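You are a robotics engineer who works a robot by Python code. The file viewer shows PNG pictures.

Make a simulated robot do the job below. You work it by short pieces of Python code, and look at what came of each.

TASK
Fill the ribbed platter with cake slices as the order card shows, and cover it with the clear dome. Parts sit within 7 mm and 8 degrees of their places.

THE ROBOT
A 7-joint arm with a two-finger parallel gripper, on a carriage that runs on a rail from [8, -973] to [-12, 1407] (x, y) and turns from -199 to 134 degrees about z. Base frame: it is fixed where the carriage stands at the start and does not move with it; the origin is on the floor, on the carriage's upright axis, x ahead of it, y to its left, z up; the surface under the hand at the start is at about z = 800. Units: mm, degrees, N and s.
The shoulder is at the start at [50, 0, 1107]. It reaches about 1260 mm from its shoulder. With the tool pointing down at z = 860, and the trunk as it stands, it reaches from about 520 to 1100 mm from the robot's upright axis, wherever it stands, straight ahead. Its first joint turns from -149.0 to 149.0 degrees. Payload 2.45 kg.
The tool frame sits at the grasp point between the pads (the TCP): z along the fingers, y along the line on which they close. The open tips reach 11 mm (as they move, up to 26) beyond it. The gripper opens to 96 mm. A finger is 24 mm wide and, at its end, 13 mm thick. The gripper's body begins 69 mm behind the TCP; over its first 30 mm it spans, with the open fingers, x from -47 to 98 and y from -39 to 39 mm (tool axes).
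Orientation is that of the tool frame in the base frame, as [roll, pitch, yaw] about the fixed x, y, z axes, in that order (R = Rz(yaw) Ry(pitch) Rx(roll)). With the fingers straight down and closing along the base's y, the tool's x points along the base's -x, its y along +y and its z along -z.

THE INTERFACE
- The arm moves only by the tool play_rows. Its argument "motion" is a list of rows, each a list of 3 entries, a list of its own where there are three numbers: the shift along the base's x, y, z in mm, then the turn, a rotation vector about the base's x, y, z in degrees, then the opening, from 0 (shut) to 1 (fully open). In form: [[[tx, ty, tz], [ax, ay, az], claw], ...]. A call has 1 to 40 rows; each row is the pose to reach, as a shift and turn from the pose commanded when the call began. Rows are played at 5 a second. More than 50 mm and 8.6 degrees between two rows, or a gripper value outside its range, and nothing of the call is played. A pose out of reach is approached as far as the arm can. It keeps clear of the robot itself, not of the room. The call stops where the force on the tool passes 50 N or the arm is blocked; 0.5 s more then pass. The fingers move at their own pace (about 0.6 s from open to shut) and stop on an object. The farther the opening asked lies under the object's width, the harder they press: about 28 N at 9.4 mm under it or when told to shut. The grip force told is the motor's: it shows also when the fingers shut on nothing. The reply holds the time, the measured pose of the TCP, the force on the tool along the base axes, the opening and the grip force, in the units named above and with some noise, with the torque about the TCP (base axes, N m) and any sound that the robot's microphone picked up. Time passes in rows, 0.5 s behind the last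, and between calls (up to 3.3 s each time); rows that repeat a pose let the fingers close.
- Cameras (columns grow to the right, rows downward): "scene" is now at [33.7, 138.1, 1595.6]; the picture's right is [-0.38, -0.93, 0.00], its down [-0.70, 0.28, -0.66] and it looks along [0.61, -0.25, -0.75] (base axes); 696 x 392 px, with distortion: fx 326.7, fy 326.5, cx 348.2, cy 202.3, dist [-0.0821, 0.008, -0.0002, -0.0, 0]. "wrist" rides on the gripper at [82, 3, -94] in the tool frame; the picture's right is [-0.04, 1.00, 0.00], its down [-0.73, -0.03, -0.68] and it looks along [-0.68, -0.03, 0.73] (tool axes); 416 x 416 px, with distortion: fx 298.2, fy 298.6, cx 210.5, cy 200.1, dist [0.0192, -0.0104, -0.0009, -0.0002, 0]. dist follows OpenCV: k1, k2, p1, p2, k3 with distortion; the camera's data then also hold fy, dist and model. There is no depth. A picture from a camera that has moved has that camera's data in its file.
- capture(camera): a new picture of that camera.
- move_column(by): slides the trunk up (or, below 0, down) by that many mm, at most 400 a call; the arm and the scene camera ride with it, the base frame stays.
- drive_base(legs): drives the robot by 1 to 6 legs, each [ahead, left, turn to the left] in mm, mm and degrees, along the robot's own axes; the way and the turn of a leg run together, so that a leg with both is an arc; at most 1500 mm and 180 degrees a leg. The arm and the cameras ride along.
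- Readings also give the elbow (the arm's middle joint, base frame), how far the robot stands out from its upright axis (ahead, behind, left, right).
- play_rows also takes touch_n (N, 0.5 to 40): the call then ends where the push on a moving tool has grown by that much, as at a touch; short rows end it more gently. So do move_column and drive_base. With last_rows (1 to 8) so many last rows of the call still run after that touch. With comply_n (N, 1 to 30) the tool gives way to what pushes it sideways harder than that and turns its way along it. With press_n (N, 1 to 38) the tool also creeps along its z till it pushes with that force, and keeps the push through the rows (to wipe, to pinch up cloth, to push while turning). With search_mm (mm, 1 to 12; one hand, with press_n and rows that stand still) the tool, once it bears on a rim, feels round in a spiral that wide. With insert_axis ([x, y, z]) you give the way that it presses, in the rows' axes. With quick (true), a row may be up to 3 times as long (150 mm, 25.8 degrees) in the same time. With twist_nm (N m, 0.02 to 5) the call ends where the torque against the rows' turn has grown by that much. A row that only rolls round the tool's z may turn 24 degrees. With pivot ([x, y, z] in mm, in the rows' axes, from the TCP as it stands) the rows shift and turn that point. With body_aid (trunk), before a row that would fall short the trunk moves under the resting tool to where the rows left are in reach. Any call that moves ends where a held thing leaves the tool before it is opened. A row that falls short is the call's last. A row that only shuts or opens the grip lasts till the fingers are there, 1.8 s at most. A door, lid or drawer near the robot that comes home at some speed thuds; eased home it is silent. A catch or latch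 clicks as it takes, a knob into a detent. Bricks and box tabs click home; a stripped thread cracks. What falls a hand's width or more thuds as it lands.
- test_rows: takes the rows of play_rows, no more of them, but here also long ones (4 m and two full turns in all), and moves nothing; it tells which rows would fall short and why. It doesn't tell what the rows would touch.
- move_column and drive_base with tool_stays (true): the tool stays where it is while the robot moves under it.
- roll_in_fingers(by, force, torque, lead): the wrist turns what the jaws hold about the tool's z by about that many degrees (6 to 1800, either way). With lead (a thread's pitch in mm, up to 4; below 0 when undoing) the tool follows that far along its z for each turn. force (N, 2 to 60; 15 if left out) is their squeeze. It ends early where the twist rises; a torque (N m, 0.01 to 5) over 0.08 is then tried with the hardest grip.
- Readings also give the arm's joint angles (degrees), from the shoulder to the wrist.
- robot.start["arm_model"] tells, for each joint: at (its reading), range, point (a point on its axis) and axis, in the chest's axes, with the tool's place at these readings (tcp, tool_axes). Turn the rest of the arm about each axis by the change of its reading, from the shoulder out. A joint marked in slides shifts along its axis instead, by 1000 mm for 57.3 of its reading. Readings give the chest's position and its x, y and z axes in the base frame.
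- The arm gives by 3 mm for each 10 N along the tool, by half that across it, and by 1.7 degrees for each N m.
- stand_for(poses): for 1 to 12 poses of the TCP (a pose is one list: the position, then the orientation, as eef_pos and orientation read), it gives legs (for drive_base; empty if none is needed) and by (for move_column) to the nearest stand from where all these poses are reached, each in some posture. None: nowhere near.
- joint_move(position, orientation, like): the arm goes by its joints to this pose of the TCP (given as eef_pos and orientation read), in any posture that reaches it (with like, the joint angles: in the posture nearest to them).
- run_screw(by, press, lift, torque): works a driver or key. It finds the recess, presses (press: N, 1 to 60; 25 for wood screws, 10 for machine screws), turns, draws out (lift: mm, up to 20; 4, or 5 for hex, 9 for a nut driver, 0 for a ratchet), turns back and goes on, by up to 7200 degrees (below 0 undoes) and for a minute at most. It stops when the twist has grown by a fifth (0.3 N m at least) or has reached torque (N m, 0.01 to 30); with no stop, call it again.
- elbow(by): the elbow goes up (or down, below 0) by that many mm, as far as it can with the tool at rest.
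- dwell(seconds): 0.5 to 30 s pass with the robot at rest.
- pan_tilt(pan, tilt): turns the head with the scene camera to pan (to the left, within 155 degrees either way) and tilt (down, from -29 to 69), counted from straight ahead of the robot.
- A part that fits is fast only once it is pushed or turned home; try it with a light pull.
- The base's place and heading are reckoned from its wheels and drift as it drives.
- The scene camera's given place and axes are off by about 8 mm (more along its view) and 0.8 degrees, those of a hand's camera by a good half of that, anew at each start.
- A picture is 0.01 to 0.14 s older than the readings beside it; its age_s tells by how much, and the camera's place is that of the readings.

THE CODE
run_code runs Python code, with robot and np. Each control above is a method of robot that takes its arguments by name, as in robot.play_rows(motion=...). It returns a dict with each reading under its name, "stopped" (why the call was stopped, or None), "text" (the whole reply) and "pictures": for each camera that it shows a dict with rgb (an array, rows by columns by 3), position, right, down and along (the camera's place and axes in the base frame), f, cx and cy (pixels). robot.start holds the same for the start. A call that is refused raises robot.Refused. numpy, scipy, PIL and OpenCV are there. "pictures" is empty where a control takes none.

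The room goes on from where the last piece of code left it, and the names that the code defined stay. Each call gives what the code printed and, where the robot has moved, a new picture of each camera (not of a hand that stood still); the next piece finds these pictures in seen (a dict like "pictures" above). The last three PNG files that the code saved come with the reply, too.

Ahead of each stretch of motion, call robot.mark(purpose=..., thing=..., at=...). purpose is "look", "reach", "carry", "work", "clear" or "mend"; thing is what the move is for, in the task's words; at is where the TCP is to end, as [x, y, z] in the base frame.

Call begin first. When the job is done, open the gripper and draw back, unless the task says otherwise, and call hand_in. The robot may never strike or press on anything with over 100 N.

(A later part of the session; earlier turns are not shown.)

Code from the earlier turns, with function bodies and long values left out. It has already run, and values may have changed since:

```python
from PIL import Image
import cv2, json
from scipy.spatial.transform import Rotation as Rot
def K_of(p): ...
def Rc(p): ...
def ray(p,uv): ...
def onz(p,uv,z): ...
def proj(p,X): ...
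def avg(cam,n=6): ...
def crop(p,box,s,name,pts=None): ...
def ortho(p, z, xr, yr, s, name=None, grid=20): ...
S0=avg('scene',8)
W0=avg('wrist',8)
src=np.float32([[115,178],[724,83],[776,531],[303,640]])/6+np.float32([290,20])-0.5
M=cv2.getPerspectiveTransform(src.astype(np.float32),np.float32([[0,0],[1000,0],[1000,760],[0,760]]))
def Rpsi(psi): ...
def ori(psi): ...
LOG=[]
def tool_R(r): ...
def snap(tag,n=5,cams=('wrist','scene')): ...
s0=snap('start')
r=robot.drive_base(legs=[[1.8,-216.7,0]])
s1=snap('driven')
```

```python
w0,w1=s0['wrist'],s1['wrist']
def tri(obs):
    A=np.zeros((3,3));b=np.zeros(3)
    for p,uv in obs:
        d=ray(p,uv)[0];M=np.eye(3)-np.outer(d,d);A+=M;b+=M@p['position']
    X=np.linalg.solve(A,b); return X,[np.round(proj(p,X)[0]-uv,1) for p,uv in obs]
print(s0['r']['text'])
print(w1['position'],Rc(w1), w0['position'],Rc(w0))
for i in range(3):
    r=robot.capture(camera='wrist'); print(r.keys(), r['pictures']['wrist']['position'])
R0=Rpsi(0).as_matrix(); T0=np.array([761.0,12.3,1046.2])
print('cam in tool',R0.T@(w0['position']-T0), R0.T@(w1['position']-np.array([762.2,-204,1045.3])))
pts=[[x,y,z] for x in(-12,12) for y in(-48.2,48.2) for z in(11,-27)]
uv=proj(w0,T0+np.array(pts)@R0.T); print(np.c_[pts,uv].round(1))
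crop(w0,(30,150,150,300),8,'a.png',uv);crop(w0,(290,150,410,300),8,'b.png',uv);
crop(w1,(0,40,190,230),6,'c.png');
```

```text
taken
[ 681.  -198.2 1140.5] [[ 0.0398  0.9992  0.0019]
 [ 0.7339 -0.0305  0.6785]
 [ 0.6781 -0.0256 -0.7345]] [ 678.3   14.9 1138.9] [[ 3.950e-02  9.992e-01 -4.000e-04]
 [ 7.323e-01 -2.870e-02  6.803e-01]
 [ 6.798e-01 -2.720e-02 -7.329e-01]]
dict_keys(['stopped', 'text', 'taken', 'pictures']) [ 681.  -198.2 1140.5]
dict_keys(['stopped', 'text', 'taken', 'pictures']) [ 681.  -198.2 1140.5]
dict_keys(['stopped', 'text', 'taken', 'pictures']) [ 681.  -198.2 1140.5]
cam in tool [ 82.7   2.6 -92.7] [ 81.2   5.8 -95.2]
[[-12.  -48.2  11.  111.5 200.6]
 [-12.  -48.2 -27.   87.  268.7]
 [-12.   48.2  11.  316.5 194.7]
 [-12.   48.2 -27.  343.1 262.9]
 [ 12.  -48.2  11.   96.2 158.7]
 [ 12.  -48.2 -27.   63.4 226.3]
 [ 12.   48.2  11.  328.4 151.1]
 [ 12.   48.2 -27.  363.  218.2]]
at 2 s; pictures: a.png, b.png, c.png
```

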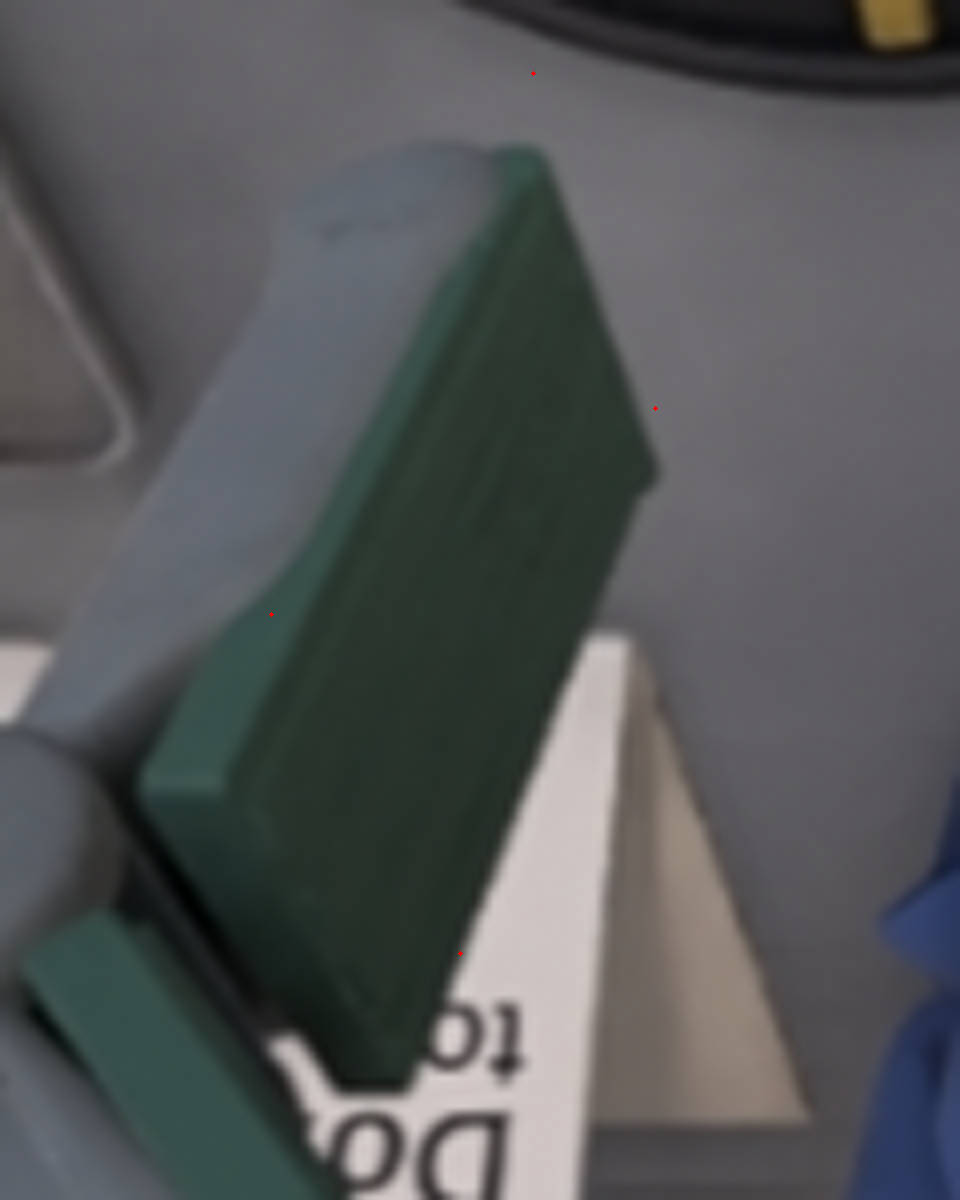

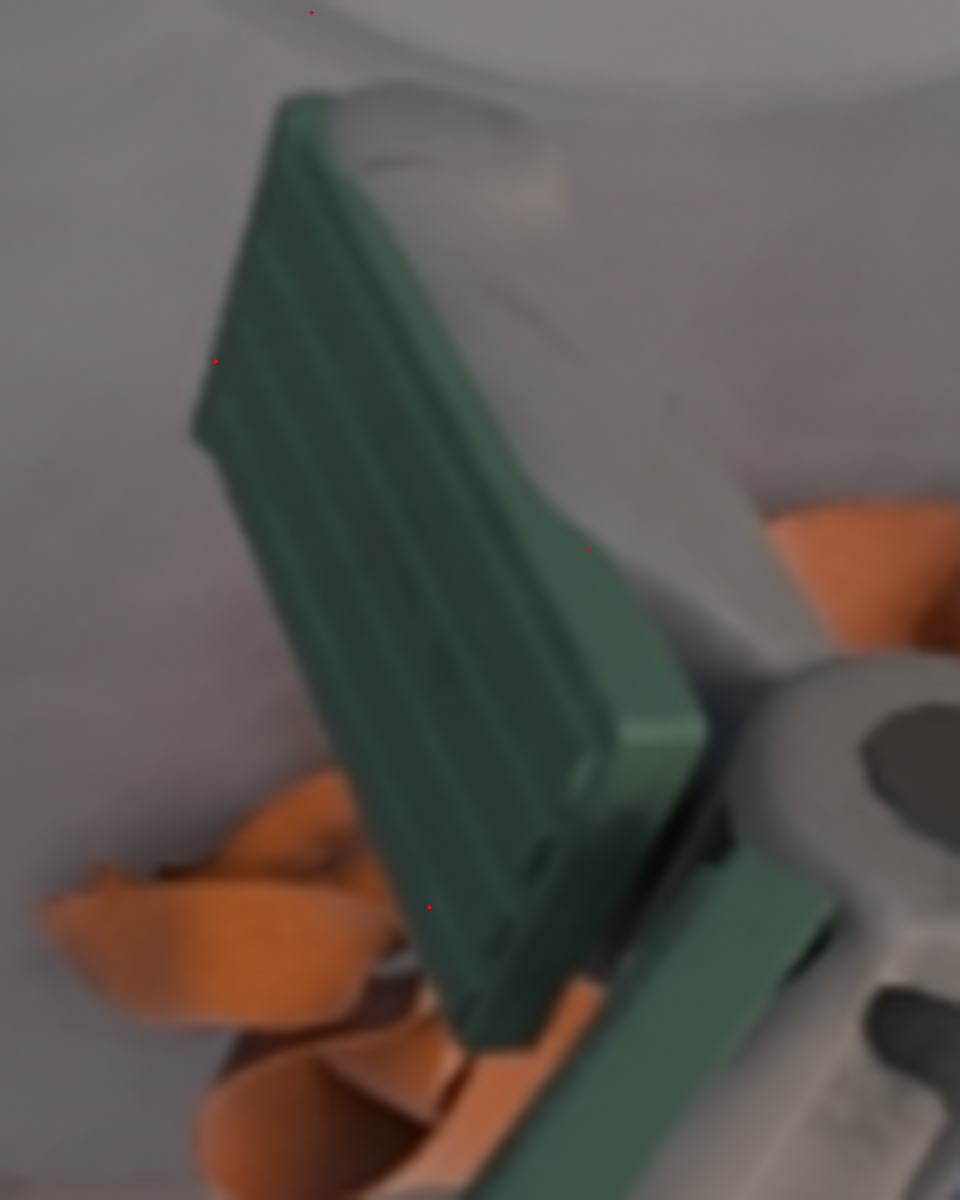

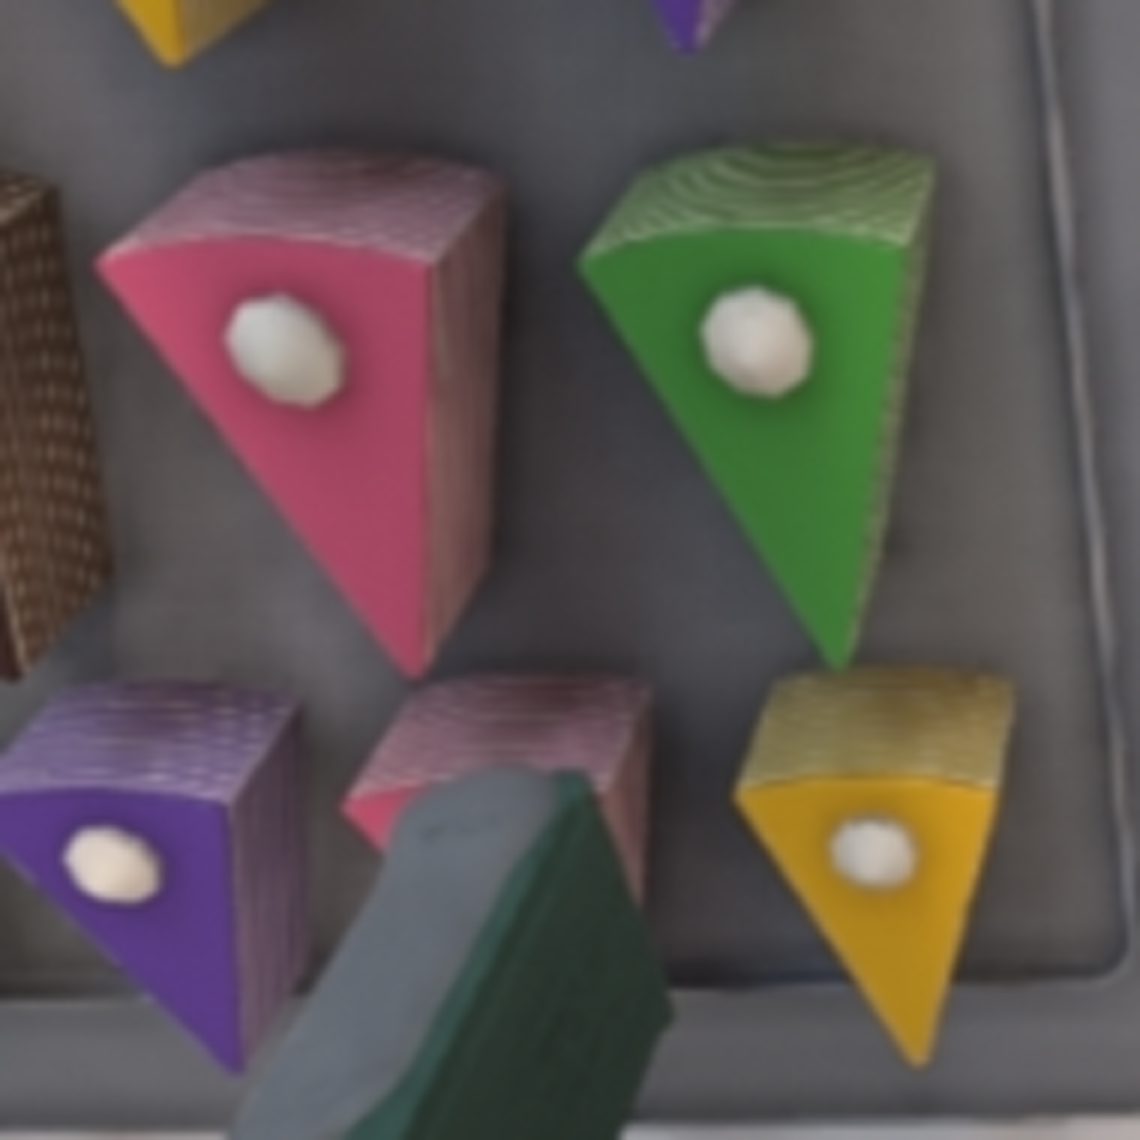

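```python
def cp(uv,o,s): return (np.array(uv,float)+.5)/s-.5+np.array(o)
for a,b in [((757,342),(308,517)),((285,350),(510,465)),((873,853),(179,334)),((113,865),(562,242))]:
    print(tri([(w1,cp(a,(0,40),6)),(S0,cp(b,(350,100),10))]))
for z in(845,850,855):
    Q=onz(w1,cp([(578,265),(905,252),(840,668),(97,265),(428,268),(415,678),(737,795),(997,790),(920,1066)],(0,40),6),z)
    print(z,Q[:,:2].round(1).tolist())
for z in(800,805):print(onz(w1,cp([(935,162),(505,185),(1015,682)],(0,40),6),z).round(1))
# ribs
def ribs(p,z,xr=(640,930),yr=(-230,60),s=4):
    a=ortho(p,z,xr,yr,s).astype(int)
    m=((a[...,0]-a[...,2])>50)&(a[...,1]>a[...,0]*0.6)
    n,l,st,ce=cv2.connectedComponentsWithStats(m.astype(np.uint8))
    out=[]
    for i in range(1,n):
        if st[i,4]<400*s*s: continue
        yy,xx=np.nonzero(l==i); X=np.c_[xr[1]-yy/s,yr[1]-xx/s]
        c=X.mean(0); w,v=np.linalg.eigh(np.cov(X.T)); out.append([*c,np.degrees(np.arctan(v[1,1]/v[0,1])),np.sqrt(12*w[1]),np.sqrt(12*w[0])])
    return np.array(out)
np.set_printoptions(suppress=True,precision=2,linewidth=160)
for z in(810,820):
    for p in(w0,w1,s1['scene']): print(z);print(ribs(p,z))
crop(s1['scene'],(115,160,315,275),7,'a.png');crop(w1,(196,0,416,170),6,'b.png');crop(w0,(160,0,416,180),5,'c.png');
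```

```text
(array([ 794.33271359, -284.69816156,  871.43867293]), [array([-4.5, -1.4]), array([-1.2,  0.1])])
(array([ 797.33584624, -364.15123413,  864.88809583]), [array([-6.7,  0.4]), array([-1.5,  0.7])])
(array([ 879.79244276, -276.97215086,  891.92136283]), [array([-1.2, -0.7]), array([-0.4, -0.1])])
(array([ 905.77997375, -445.75013815,  862.79419628]), [array([-5.7,  3.1]), array([-1.3,  1.4])])
845 [[793.1, -315.3], [793.0, -261.3], [872.3, -288.2], [790.4, -393.9], [792.8, -340.1], [871.5, -371.3], [902.2, -315.6], [903.0, -261.9], [983.6, -291.7]]
850 [[791.2, -313.3], [791.1, -260.2], [869.1, -286.7], [788.5, -390.6], [790.9, -337.7], [868.2, -368.3], [898.4, -313.6], [899.3, -260.8], [978.5, -290.1]]
855 [[789.3, -311.4], [789.2, -259.1], [865.9, -285.1], [786.7, -387.3], [789.0, -335.3], [865.0, -365.4], [894.7, -311.6], [895.5, -259.7], [973.3, -288.5]]
[[ 794.1 -262.5  800. ]
 [ 795.2 -342.1  800. ]
 [ 906.7 -263.2  800. ]]
[[ 792.4 -261.5  805. ]
 [ 793.6 -340.   805. ]
 [ 903.4 -262.2  805. ]]
810
[[ 861.41  -83.85   -0.07   72.03    9.8 ]
 [ 847.18 -130.14  -35.84   74.49   10.59]
 [ 846.31  -37.92   36.14   73.54   10.58]
 [ 807.79 -158.22  -71.68   75.17   10.81]
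 [ 807.34   -8.9    72.31   72.82   11.01]
 [ 759.56 -158.31   72.5    74.18   11.33]
 [ 758.93   -9.57  -71.71   72.75   10.32]]
810
[[ 863.32  -76.04    0.43   74.89   10.78]
 [ 848.66 -122.2   -35.9    74.06   11.08]
 [ 848.37  -30.06   36.34   74.87   10.57]
 [ 809.53 -150.38  -71.83   73.66   11.01]
 [ 807.27   -7.72   71.42   61.99   10.8 ]
 [ 761.41 -150.39   72.24   73.5    10.75]
 [ 766.5   -19.39  -72.04   37.18   11.03]]
810
[[ 877.56  -84.54    0.12   69.98   10.68]
 [ 861.11 -129.15  -34.78   69.98   10.77]
 [ 861.46  -39.07   35.69   68.97   12.56]
 [ 822.64 -155.36  -70.83   67.86   12.21]
 [ 821.48  -12.37   71.41   68.72   13.92]
 [ 775.3  -158.96   72.54   68.84   12.87]
 [ 773.58  -10.48  -70.58   68.68   13.35]
 [ 735.83 -130.92   35.44   69.06   12.58]
 [ 736.09  -40.13  -35.15   68.45   12.1 ]
 [ 721.76  -85.09   -0.08   67.69   10.81]]
820
[[ 855.86  -80.85   -0.07   69.82    9.49]
 [ 842.05 -125.73  -35.85   72.26   10.27]
 [ 841.21  -36.31   36.14   71.26   10.26]
 [ 803.86 -152.97  -71.69   72.86   10.48]
 [ 803.42   -8.15   72.31   70.61   10.68]
 [ 757.1  -153.04   72.5    71.95   10.98]
 [ 756.48   -8.82  -71.71   70.51   10.  ]]
820
[[ 857.73  -79.73    0.41   72.52   10.46]
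 [ 843.59 -124.51  -35.9    71.81   10.74]
 [ 843.3   -35.15   36.34   72.58   10.25]
 [ 805.64 -151.83  -71.82   71.45   10.67]
 [ 803.44  -13.5    71.4    60.17   10.48]
 [ 758.98 -151.83   72.25   71.3    10.43]]
820
[[ 866.82  -84.46    0.15   69.1    10.54]
 [ 850.59 -128.48  -34.77   69.1    10.62]
 [ 850.92  -39.57   35.7    68.11   12.38]
 [ 812.62 -154.38  -70.83   67.     12.06]
 [ 811.48  -13.17   71.41   67.86   13.75]
 [ 765.89 -157.9    72.54   67.97   12.71]
 [ 764.18  -11.34  -70.55   67.77   13.21]
 [ 726.93 -130.22   35.45   68.18   12.43]
 [ 727.22  -40.64  -35.14   67.58   11.93]
 [ 713.01  -84.99   -0.07   66.82   10.68]]
at 2 s; pictures: a.png, b.png, c.png
```

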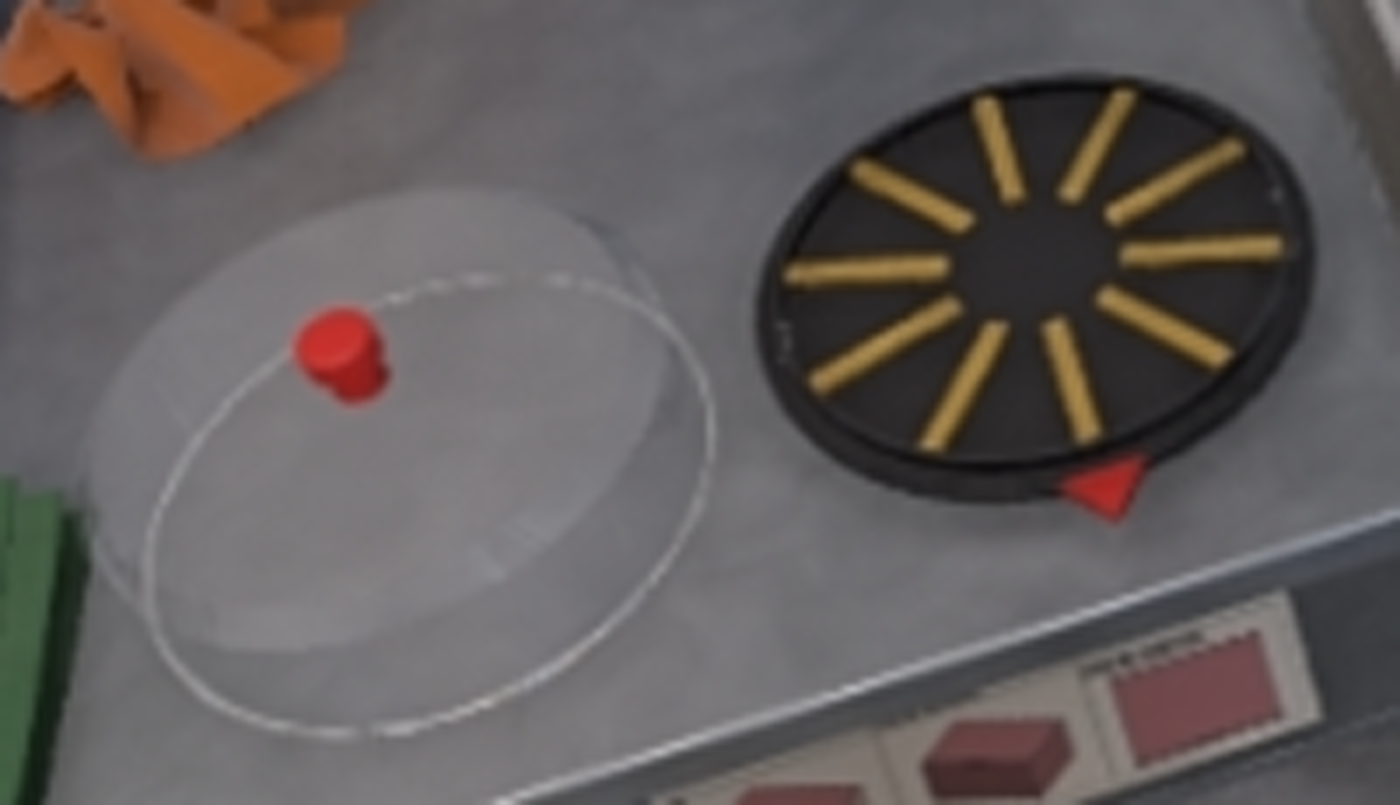

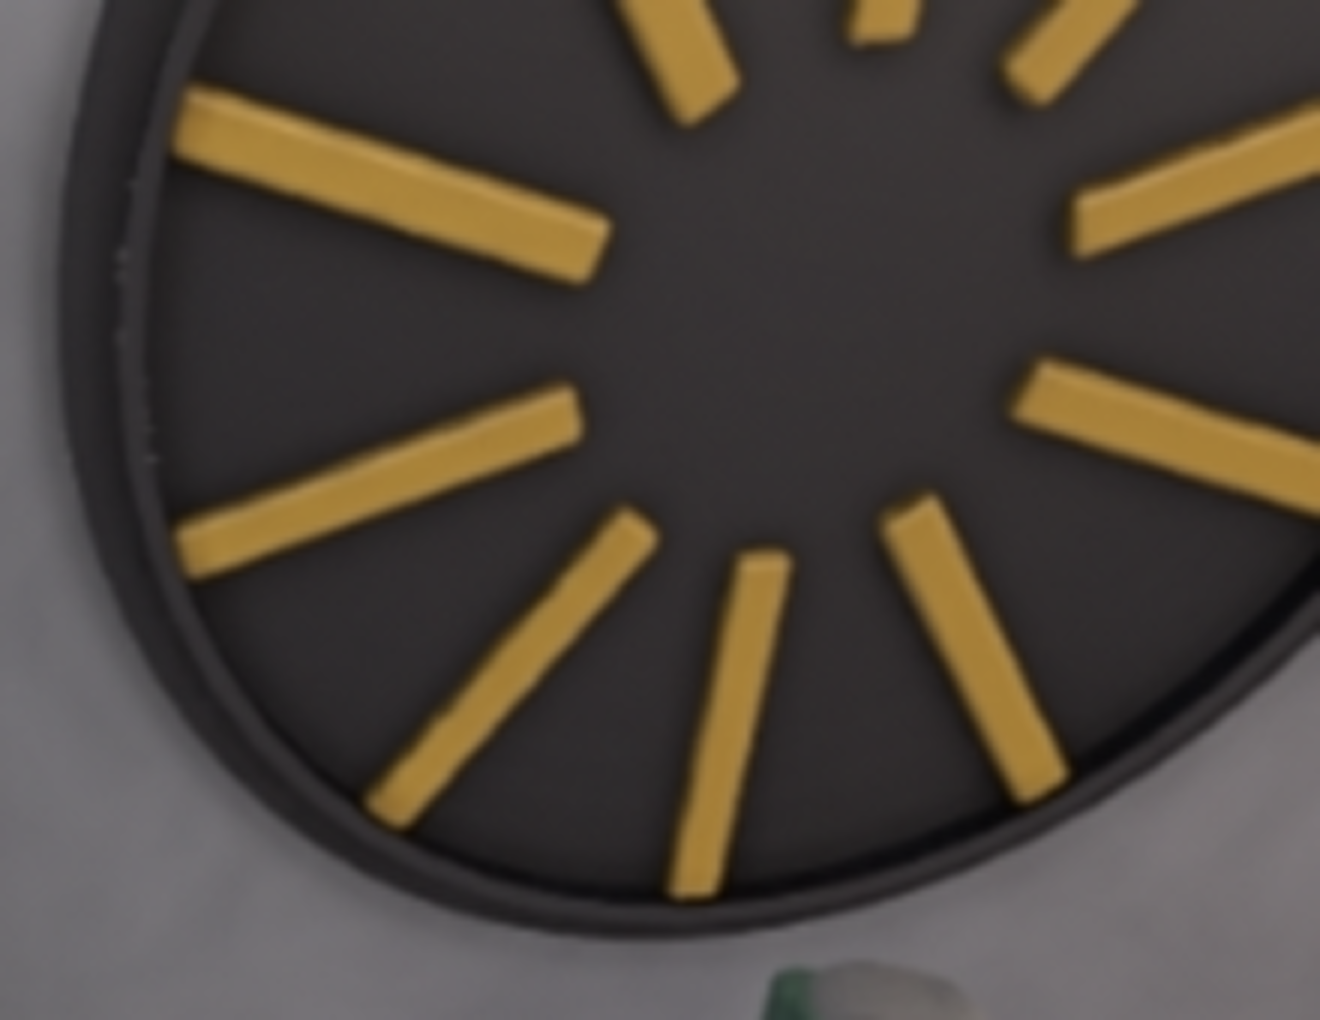

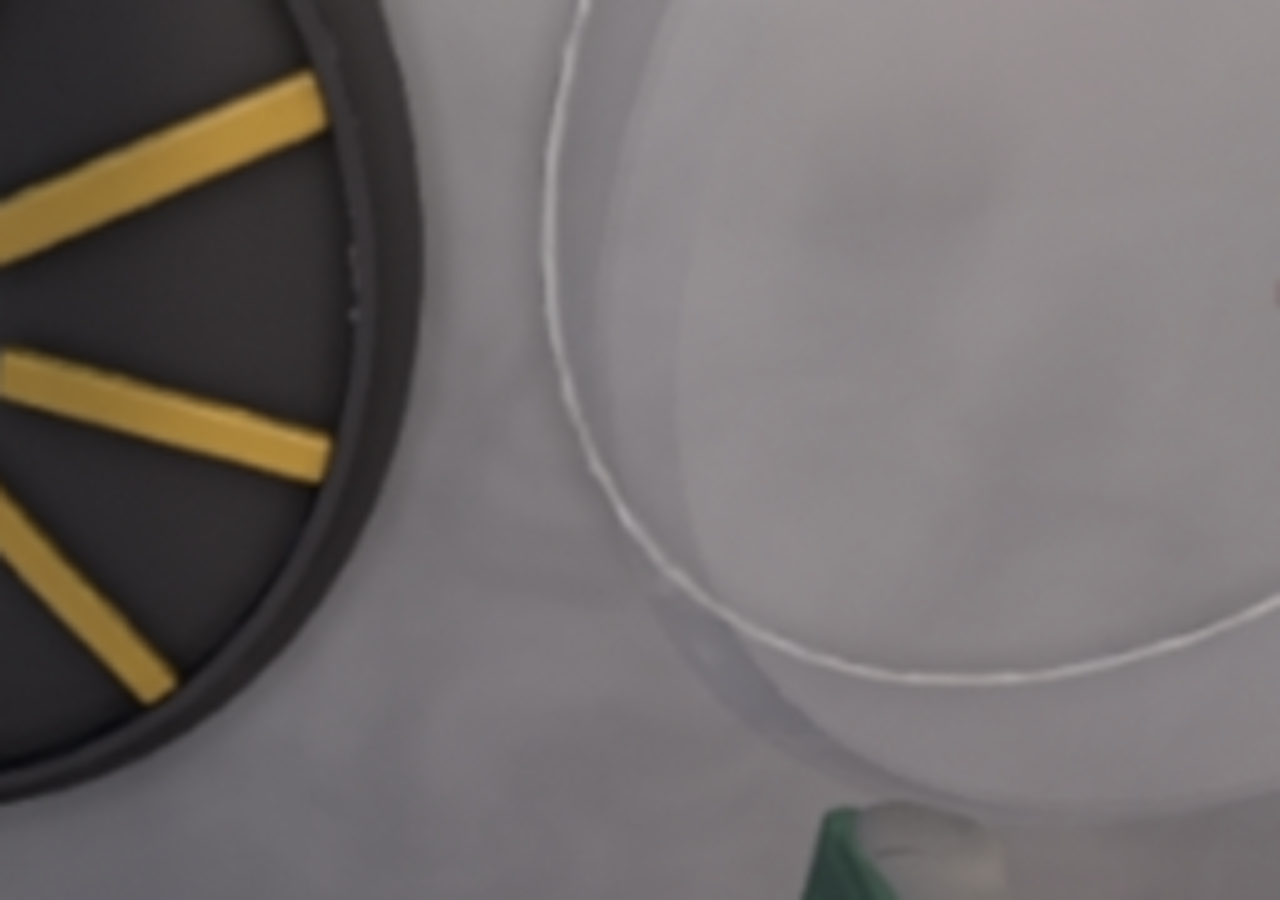

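```python
print(s1['scene']['position'])
CMD=np.array([762.6,-203.5,1045.8,0.]); GRIP=[1.0]
READ=[]
def plan(vias,v=42.,w=8.2,acc=14.,blend=35.,vend=None):
    # vias: [x,y,z,psi,claw]; corners are rounded, speed ramps at both ends
    P=[np.r_[CMD,GRIP[0]]]+[np.array(q,float) for q in vias]
    sc=np.array([1,1,1,0,0]); D=[P[0]]
    for i in range(1,len(P)-1):
        a,b,c=P[i-1],P[i],P[i+1]
        la=max(np.linalg.norm((b-a)*sc),1e-6); lc=max(np.linalg.norm((c-b)*sc),1e-6)
        bl=blend[i-1] if hasattr(blend,'__len__') else (blend,blend)
        p0=b+(a-b)*min(bl[0]/la,.5 if i>1 else .95); p2=b+(c-b)*min(bl[1]/lc,.5 if i<len(P)-2 else .95)
        s=D[-1]
        D+= [s+(p0-s)*t for t in np.linspace(0,1,60)[1:]]
        D+= [(1-t)**2*p0+2*t*(1-t)*b+t*t*p2 for t in np.linspace(0,1,60)[1:]]
    s=D[-1]; D+=[s+(P[-1]-s)*t for t in np.linspace(0,1,200)[1:]]
    D=np.array(D); d=np.diff(D,axis=0)
    ds=np.maximum(np.maximum(np.linalg.norm(d[:,:3],axis=1),abs(d[:,3])*v/w),1e-9)
    S=np.r_[0,np.cumsum(ds)]; L=S[-1]
    ss=np.linspace(0,L,4001); sm=(ss[1:]+ss[:-1])/2
    vv=np.minimum(v,np.sqrt(2*acc*np.minimum(sm,L-sm)))
    T=np.r_[0,np.cumsum(np.diff(ss)/vv)]; n=max(int(np.ceil(T[-1])),1)
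    sk=np.interp(np.linspace(0,T[-1],n+1)[1:],T,ss)
    return np.array([np.interp(sk,S,D[:,j]) for j in range(5)]).T
def rows_of(Q): return [[(q[:3]-CMD[:3]).round(2).tolist(),[0,0,round(float(q[3]-CMD[3]),2)],float(np.clip(q[4],0,1))] for q in Q]
def psi_of(r):
    x=tool_R(r).as_matrix()[:,0]; return np.degrees(np.arctan2(-x[1],-x[0]))
def play(Q,**kw):
    Q=np.array(Q,float)
    r=robot.play_rows(motion=rows_of(Q),**kw)
    if r['stopped'] is None:
        CMD[:]=Q[-1,:4]; GRIP[0]=Q[-1,4]
    else:
        print('STOPPED',r['text']); CMD[:3]=r['eef_pos']; CMD[3]=psi_of(r)
    READ.append((CMD.copy(),r))
    print(len(Q),'rows t',r['time'],'cmd',CMD,'eef',r['eef_pos'],r['orientation'],'F',r['wrist_force'],'M',r['moment'],'w',r['grip_width'],r['grasp_force'])
    extra=[l for l in r['text'].split('\n') if l.split(':')[0] not in robot.start]
    if extra: print('  ',extra)
    return r
def look(tag):
    s=snap(tag); s['cmd']=CMD.copy(); s['r']=READ[-1][1]; return s
Q=plan([[720,-283,945,-90,1]]); print(Q)
print(robot.test_rows(motion=rows_of(Q))['text'])
robot.mark(purpose='reach',thing='purple cake slice',at=[720,-285,845])
r=play(Q); print(r['text'])
s2=look('hoverF1')
crop(s2['wrist'],(0,0,416,416),3,'a.png');
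ortho(s2['wrist'],847,(640,1000),(-580,-240),3,'b.png');
```

```text
[  35.1  -77.3 1595.6]
[[ 761.91 -204.78 1044.17   -1.45    1.  ]
 [ 759.95 -208.45 1039.53   -5.6     1.  ]
 [ 756.71 -214.49 1031.87  -12.44    1.  ]
 [ 752.86 -221.68 1022.75  -20.58    1.  ]
 [ 749.01 -228.87 1013.63  -28.72    1.  ]
 [ 745.15 -236.06 1004.52  -36.86    1.  ]
 [ 741.3  -243.25  995.4   -45.      1.  ]
 [ 737.45 -250.44  986.28  -53.14    1.  ]
 [ 733.59 -257.63  977.17  -61.28    1.  ]
 [ 729.74 -264.82  968.05  -69.42    1.  ]
 [ 725.89 -272.01  958.93  -77.56    1.  ]
 [ 722.65 -278.05  951.27  -84.4     1.  ]
 [ 720.69 -281.72  946.63  -88.55    1.  ]
 [ 720.   -283.    945.    -90.      1.  ]]
every row is in reach
14 rows t 5.2 cmd [ 720. -283.  945.  -90.] eef [719.6, -283.9, 944.8] [-179.8, 0.1, 90.0] F [-0.9, -0.1, -0.4] M [-0.02, 0.02, 0.0] w 96.4 0.0
   ["joints allow a turn about the tool's z of: [80.0, -250.0]"]
time: 5.2
eef_pos: [719.6, -283.9, 944.8]
orientation: [-179.8, 0.1, 90.0]
wrist_force: [-0.9, -0.1, -0.4]
moment: [-0.02, 0.02, 0.0]
grip_width: 96.4
grasp_force: 0.0
joint angles: [5.7, 94.7, 8.3, 4.0, 0.0, -94.8, 84.3]
elbow: [622.4, -273.7, 1157.9]
joints allow a turn about the tool's z of: [80.0, -250.0]
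trunk travel left (down, up): [-612.0, 98.0]
robot x, y, heading: [2.2, -213.9, 0.2]
stands out: [788.0, 267.0, 1834.0, 968.0]
chest position: [0.0, -215.9, 1106.5]
chest axes: [[1.0, 0.0, 0.0], [0.0, 1.0, 0.0], [0.0, 0.0, 1.0]]
head pan, tilt: [-22.1, 48.9]
at 5 s; pictures: scene, wrist, a.png, b.png
```

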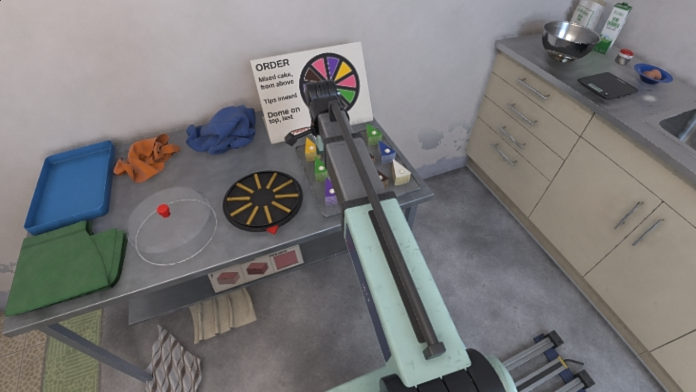

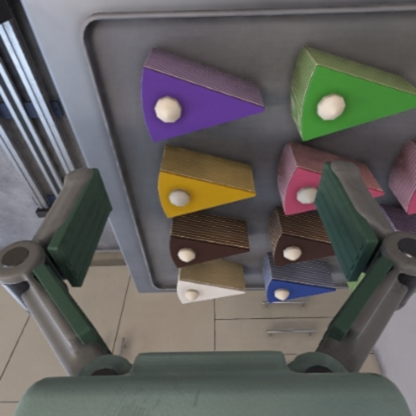

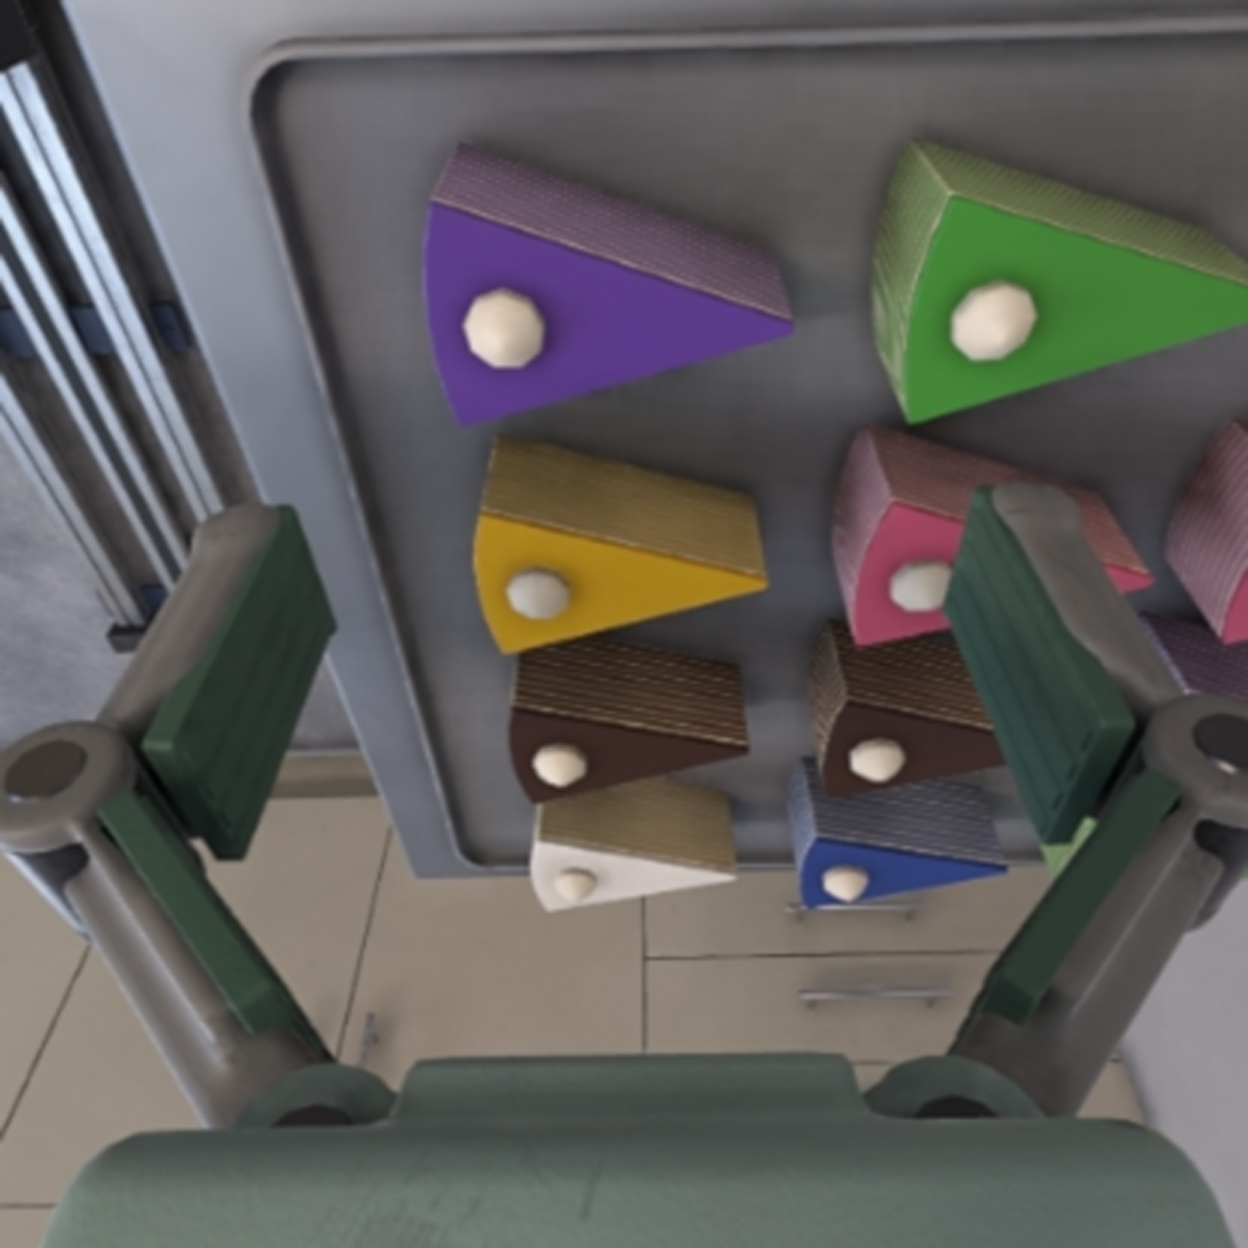

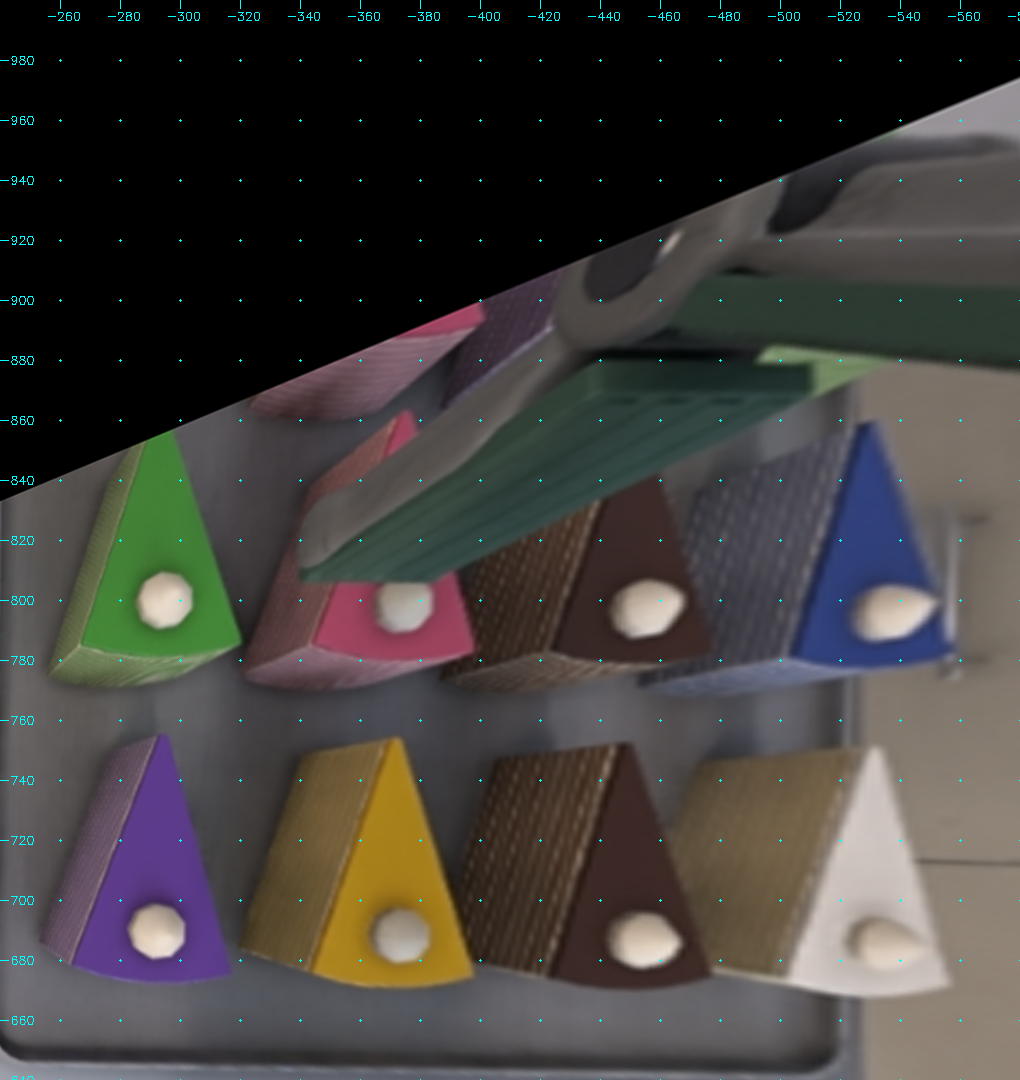

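```python
from scipy.optimize import least_squares
from scipy.ndimage import map_coordinates, gaussian_filter1d
s0['cmd']=np.array([760.9,12.2,1046.0,0.]); s1['cmd']=np.array([762.6,-203.3,1046.0,0.])
RC0=Rot.from_matrix([Rpsi(s['cmd'][3]).as_matrix().T@Rc(s['wrist']).T for s in(s0,s1,s2)]).mean()
TC0=np.array([82,3,-94.]); print([Rpsi(s['cmd'][3]).as_matrix().T@(s['wrist']['position']-s['cmd'][:3]) for s in(s0,s1,s2)])
PAR={'e':np.array([5.,0.5,0,0,0,0]),'shape':np.array([83.,54,4,1.2,46]),'ztray':np.array([847.]),
     'plat':np.array([776.,-80,0.2,819]),'rib':np.array([4.7,39,3.5]),'pad':np.array([12.,11,11.5,-38])}
for i,rw in enumerate('FMB'):
    for j in range(4): PAR[f'{rw}{j+1}']=np.array([714.5+110*i-j,-287.-80*j,0])
PRI={'e':(np.zeros(6),np.array([4,4,4,.5,.5,.5])),'shape':(PAR['shape'].copy(),np.array([3,3,1,1,4])),'rib':(PAR['rib'].copy(),np.array([1,3,2])),
     'pad':(PAR['pad'].copy(),np.array([1,.7,1,5]))}
WK=s0['wrist']
def pj(c):
    x=c[:,0]/c[:,2]; y=c[:,1]/c[:,2]; k1,k2,p1,p2,k3=WK['dist']; r2=x*x+y*y; f=1+k1*r2+k2*r2*r2
    return np.c_[(x*f+2*p1*x*y+p2*(r2+2*x*x))*WK['f']+WK['cx'],(y*f+p1*(r2+2*y*y)+2*p2*x*y)*WK['fy']+WK['cy']]
def toolpose(s,P):
    d=P.get('v_'+s['tag'],np.zeros(6))
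    return s['cmd'][:3]+d[:3],(Rot.from_rotvec(d[3:],degrees=True)*Rpsi(s['cmd'][3])).as_matrix()
def campose(s,P):
    t,R=toolpose(s,P); e=P['e']
    return t+R@(TC0+e[:3]),R@(Rot.from_rotvec(e[3:],degrees=True)*RC0).as_matrix()
def cal(s,P=None):
    o,R=campose(s,P or PAR); p=dict(s['wrist']); p['position']=o; p['right'],p['down'],p['along']=R.T; return p
def outline(P,k,t):
    L,W,sag,wt,H=P['shape']; k=np.asarray(k); t=np.asarray(t,float)
    u=np.where(k==2,-L/2+sag*(2*t-1)**2,-L/2+sag+(L-sag)*t)
    v=np.where(k==2,(2*t-1)*W/2,np.where(k==0,1,-1)*(W/2+(wt-W/2)*t))
    u=np.where(k==3,L/2,u); v=np.where(k==3,(2*t-1)*wt,v)
    return u,v
def objpts(name,A,P,s):
    if name=='plat':   # A: rib no, side(+1,-1,0=inner end), t, low
        cx,cy,a,z=P['plat']; hw,ri,h=P['rib']; th=np.radians(a+36*A[:,0])
        u=np.where(A[:,1]==0,ri,45+58*A[:,2]); v=np.where(A[:,1]==0,(2*A[:,2]-1)*hw,A[:,1]*hw)
        return np.c_[cx+u*np.cos(th)-v*np.sin(th),cy+u*np.sin(th)+v*np.cos(th),z-h*A[:,3]]
    u,v=outline(P,A[:,1],A[:,2]); q=P[name]; th=np.radians(q[2])
    z=q[3] if len(q)>3 else (P['zplat'][0] if name[0]=='P' else P['ztray'][0])
    X=np.c_[q[0]+u*np.cos(th)-v*np.sin(th),q[1]+u*np.sin(th)+v*np.cos(th),z-P['shape'][4]*A[:,3]]
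    if name[0]=='H':   # held: pose in the hand's upright frame
        t,R=toolpose(s,P); X=t+X@(R@R0.T).T
    return X
def gmask(width):
    m=np.zeros((416,416),np.uint8); d=(96.4-width)/2
    for sg,poly in((1,[(102,165),(117,210),(88,290),(116,348),(116,416),(0,416),(0,236),(30,232),(62,170),(78,163)]),(-1,[(322,158),(310,204),(342,284),(312,346),(312,416),(416,416),(416,228),(388,226),(360,164),(342,156)])):
        p=np.array(poly,float); k=np.clip((350-p[:,1])/70,0,1); p[:,0]+=sg*d*2.7*k*((p[:,0]>0)&(p[:,0]<416)); p[:,1]-=d*1.3*k
        cv2.fillPoly(m,[p.round().astype(np.int32)],1)
    m[346:]=1; return m
def detect(s,name,win=5.,P=None,minstep=9):
    P=P or PAR; o,R=campose(s,P); A=[]
    if name=='plat':
        for n in range(10):
            for sd in(1,-1): A+=[[n,sd,t,0] for t in np.linspace(0,1,9)]
            A+=[[n,0,t,0] for t in(.35,.65)]
    else:
        for k in(0,1): A+=[[0,k,t,0] for t in np.linspace(.06,.85,14)]
        A+=[[0,2,t,0] for t in np.linspace(.1,.9,11)]+[[0,3,.5,0]]
    A=np.array(A,float); X=objpts(name,A,P,s); B=A.copy(); B[:,2]+=.01; T=objpts(name,B,P,s)-X
    N=np.cross(T,[0,0,1]); N/=np.linalg.norm(N,axis=1,keepdims=True)
    C=np.array([X[A[:,0]==n].mean(0) for n in A[:,0]]); N*=np.sign(((X-C)*N).sum(1))[:,None]
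    facing=((o-X)*N).sum(1)>0
    if name=='plat': A[facing,3]=1; X=objpts(name,A,P,s)
    c=(X-o)@R; ok=(c[:,2]>20)&(np.hypot(c[:,0],c[:,1])<1.2*c[:,2]); c[~ok]=[0,0,1]
    uv=pj(c); tt=pj(c+T@R)-uv; n=np.c_[-tt[:,1],tt[:,0]]; n/=np.linalg.norm(n,axis=1,keepdims=True)+1e-12
    n*=np.sign(((pj(c+.1*N@R)-uv)*n).sum(1))[:,None]
    m=gmask(s.get('r',{}).get('grip_width',96.4))
    ztop=X[:,2].max()
    for other in s.get('objs',[]):   # things that stand higher hide it
        if other in(name,'plat'): continue
        O=np.array([[0,k,t,l] for k in(0,1,2) for t in(0,.5,1) for l in(0,1)],float); Y=objpts(other,O,P,s)
        if Y[:,2].max()>ztop+8:
            cc=(Y-o)@R
            if (cc[:,2]>20).all(): mm=np.zeros_like(m); cv2.fillConvexPoly(mm,cv2.convexHull(pj(cc).round().astype(np.int32)),1); m|=cv2.dilate(mm,np.ones((9,9),np.uint8))
    ok&=(uv>4).all(1)&(uv<411).all(1); iu=np.clip(uv.round().astype(int),0,415); ok&=m[iu[:,1],iu[:,0]]==0
    if 'lab' not in s: s['lab']=cv2.cvtColor(s['wrist']['rgb'].astype(np.float32)/255,cv2.COLOR_RGB2Lab)
    img=s['wrist']['rgb'].astype(float)
    ds=np.arange(-win-3,win+3.01,.25); pts=uv[:,None]+n[:,None]*ds[None,:,None]; tg=np.c_[n[:,1],-n[:,0]]
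    pr=np.mean([np.stack([map_coordinates(img[...,ch],[pts[...,1]+k*tg[:,1:2],pts[...,0]+k*tg[:,0:1]],order=1,mode='nearest') for ch in range(3)],-1) for k in(-1,0,1)],0)
    ft=pr-pr.mean(-1,keepdims=True)*(.75 if name!='plat' else 0)
    g=np.linalg.norm(gaussian_filter1d(ft,2.5,axis=1,order=1),axis=2)*4
    j=np.argmax(g*np.exp(-.5*(ds/win)**2)*(abs(ds)<=win),axis=1); ar=np.arange(len(j))
    a,b,c_=g[ar,j-1],g[ar,j],g[ar,j+1]; off=ds[j]+.25*np.clip((a-c_)/(2*(a-2*b+c_)-1e-9),-2,2)
    ok&=(b>minstep/3)&(abs(ds[j])<win)
    ins=pr[ar,j-10]
    if ok.sum()<5: return None
    if name=='plat': ok&=(ins[:,0]-ins[:,2]>35)&(pr[ar,j+11].max(1)<100)
    else: ok&=np.linalg.norm(ins-np.median(ins[ok],0),axis=1)<28
    if ok.sum()<5: return None
    return dict(s=s,name=name,A=A[ok],uv=(uv+n*off[:,None])[ok],n=n[ok])
PADUV=np.r_[cp([(543,150),(660,470),(228,790),(410,1090)],(30,150),8),cp([(283,100),(192,432),(618,740),(470,1050)],(290,150),8)]
def padres(P):
    a,zt,b,zu=P['pad']; X=np.array([[sx*h,y,z] for y in(-48.2,48.2) for h,z in((a,zt),(b,zu)) for sx in(1,-1)])
    e=P['e']; return (pj((X-TC0-e[:3])@(Rot.from_rotvec(e[3:],degrees=True)*RC0).as_matrix())-PADUV).ravel()
VS=np.array([.6,.6,.6,.1,.1,.15])
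def solve(obs,keys,pad=True):
    for k in keys:
        if k.startswith('v_') and k not in PAR: PAR[k]=np.zeros(6)
    x0=np.concatenate([PAR[k] for k in keys]); ix=np.cumsum([0]+[len(PAR[k]) for k in keys])
    def un(x): P=dict(PAR); P.update({k:x[ix[i]:ix[i+1]] for i,k in enumerate(keys)}); return P
    def edge(P):
        cs={}; out=[]
        for ob in obs:
            tg=ob['s']['tag']
            if tg not in cs: cs[tg]=campose(ob['s'],P)
            o,R=cs[tg]; out.append(((pj((objpts(ob['name'],ob['A'],P,ob['s'])-o)@R)-ob['uv'])*ob['n']).sum(1))
        return out
    def f(x):
        P=un(x); e=np.concatenate(edge(P))/.6; out=[np.sign(e)*np.sqrt(np.log1p(e*e))]
        if pad and 'e' in keys: out.append(padres(P)/1.5)
        for i,k in enumerate(keys):
            if k in PRI: out.append((P[k]-PRI[k][0])/PRI[k][1])
            elif k.startswith('v_'): out.append(P[k]/VS)
            else: out.append((P[k]-x0[ix[i]:ix[i+1]])/10)
        return np.concatenate(out)
    r=least_squares(lambda d:f(x0+d),np.zeros(len(x0)),method='lm',max_nfev=40*len(x0)); PAR.update({k:v.copy() for k,v in un(x0+r.x).items()})
    sd=np.sqrt(np.diag(np.linalg.inv(r.jac.T@r.jac)))
    return {k:sd[ix[i]:ix[i+1]] for i,k in enumerate(keys)},{(ob['s']['tag'],ob['name']):(len(e),round(float(np.median(abs(e))),2)) for ob,e in zip(obs,edge(PAR))}
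def overlay(s,fn,obs=(),sc=3):
    a=cv2.resize(s['wrist']['rgb'],None,fx=sc,fy=sc,interpolation=cv2.INTER_CUBIC); o,R=campose(s,PAR)
    tp=lambda uv:((uv+.5)*sc-.5).round().astype(np.int32)
    for nm in s['objs']:
        Ls=[[[n,1,1.12,0],[n,0,1,0],[n,0,0,0],[n,-1,1.12,0]] for n in range(10)] if nm=='plat' else [[[0,2,t,l] for t in np.linspace(0,1,7)]+[[0,0,1,l],[0,1,1,l]] for l in(0,1)]
        for i,A in enumerate(Ls):
            c=(objpts(nm,np.array(A,float),PAR,s)-o)@R
            if (np.hypot(c[:,0],c[:,1])<1.6*c[:,2]).all(): cv2.polylines(a,[tp(pj(c))],True,(0,255,255) if nm=='plat' or i==0 else (120,160,160),1)
    for ob in obs:
        if ob['s'] is s:
            for q in tp(ob['uv']): cv2.circle(a,tuple(int(z) for z in q),2,(255,0,0),-1)
    Image.fromarray(a).save(fn)
s0['objs']=['plat']; s1['objs']=['plat','F1','F2','M1','M2','B1','B3']; s2['objs']=['F1','F2','F3','M1','M2','M3','M4']
PRI['v_start']=(np.zeros(6),np.array([2,2,.6,.1,.1,.2]))
VIEWS=[s0,s1,s2]
def bundle(views,wins=(6,3,2.5),extra=()):
    for win in wins:
        obs=[o for o in(detect(s,n,win) for s in views for n in s['objs']) if o]
        keys=['e','shape','ztray','rib','pad']+list(extra)+sorted({o['name'] for o in obs})+['v_'+s['tag'] for s in views]
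        sd,st=solve(obs,keys)
    for k in keys: print(k,PAR[k],'+-',sd[k])
    print(st); return obs
obs=bundle(VIEWS); print(padres(PAR))
overlay(s1,'a.png',obs);overlay(s2,'b.png',obs)
```

```text
[array([ 82.6,   2.7, -92.9]), array([ 81.6,   5.1, -94.5]), array([ 82.9,   3.4, -93.6])]
e [ 3.25 -0.35  2.34 -0.06  0.35 -0.23] +- [0.4  0.52 0.88 0.11 0.12 0.23]
shape [83.8  54.9   4.18  1.47 46.  ] +- [0.75 0.49 0.24 0.12 4.  ]
ztray [842.] +- [2.1]
rib [ 5.01 40.09  0.43] +- [0.09 0.39 0.53]
pad [ 11.72  10.81  11.09 -31.78] +- [0.38 0.68 0.36 0.87]
B1 [ 934.14 -292.36   -1.68] +- [1.79 1.31 0.57]
B3 [ 931.75 -452.58   -2.61] +- [1.92 2.37 0.6 ]
F1 [ 714.36 -289.75   -2.63] +- [0.57 0.86 0.33]
F2 [ 713.63 -369.48   -0.61] +- [0.76 1.44 0.4 ]
F3 [ 713.39 -447.49    1.06] +- [1.04 2.07 0.57]
M1 [ 824.79 -290.67    0.46] +- [1.06 0.99 0.3 ]
M2 [ 823.59 -371.24   -2.64] +- [1.12 1.55 0.4 ]
M3 [ 823.07 -449.23   -0.28] +- [1.29 2.15 0.74]
M4 [ 821.87 -528.08    1.14] +- [1.51 2.77 0.75]
plat [777.06 -81.87   0.36 814.29] +- [1.28 1.17 0.24 3.15]
v_start [ 0.21 -0.12  0.09  0.01 -0.04 -0.06] +- [1.12 1.89 0.57 0.09 0.09 0.11]
v_driven [-0.27 -0.21 -0.28  0.01 -0.03 -0.06] +- [0.5  0.5  0.52 0.09 0.09 0.1 ]
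v_hoverF1 [0.25 0.22 0.19 0.05 0.02 0.09] +- [0.52 0.5  0.55 0.09 0.09 0.11]
{('start', 'plat'): (160, 0.1), ('driven', 'plat'): (139, 0.11), ('driven', 'F1'): (11, 0.13), ('driven', 'F2'): (9, 0.1), ('driven', 'M1'): (40, 0.13), ('driven', 'M2'): (38, 0.07), ('driven', 'B1'): (36, 0.08), ('driven', 'B3'): (32, 0.08), ('hoverF1', 'F1'): (40, 0.06), ('hoverF1', 'F2'): (40, 0.09), ('hoverF1', 'F3'): (39, 0.15), ('hoverF1', 'M1'): (38, 0.08), ('hoverF1', 'M2'): (19, 0.17), ('hoverF1', 'M3'): (30, 0.11), ('hoverF1', 'M4'): (36, 0.12)}
[-0.94 -0.39 -1.02 -0.43  1.28  0.85  1.23  1.1   1.6  -0.94  1.57 -1.05 -1.37  0.03 -2.15  0.82]
at 5 s; pictures: a.png, b.png
```

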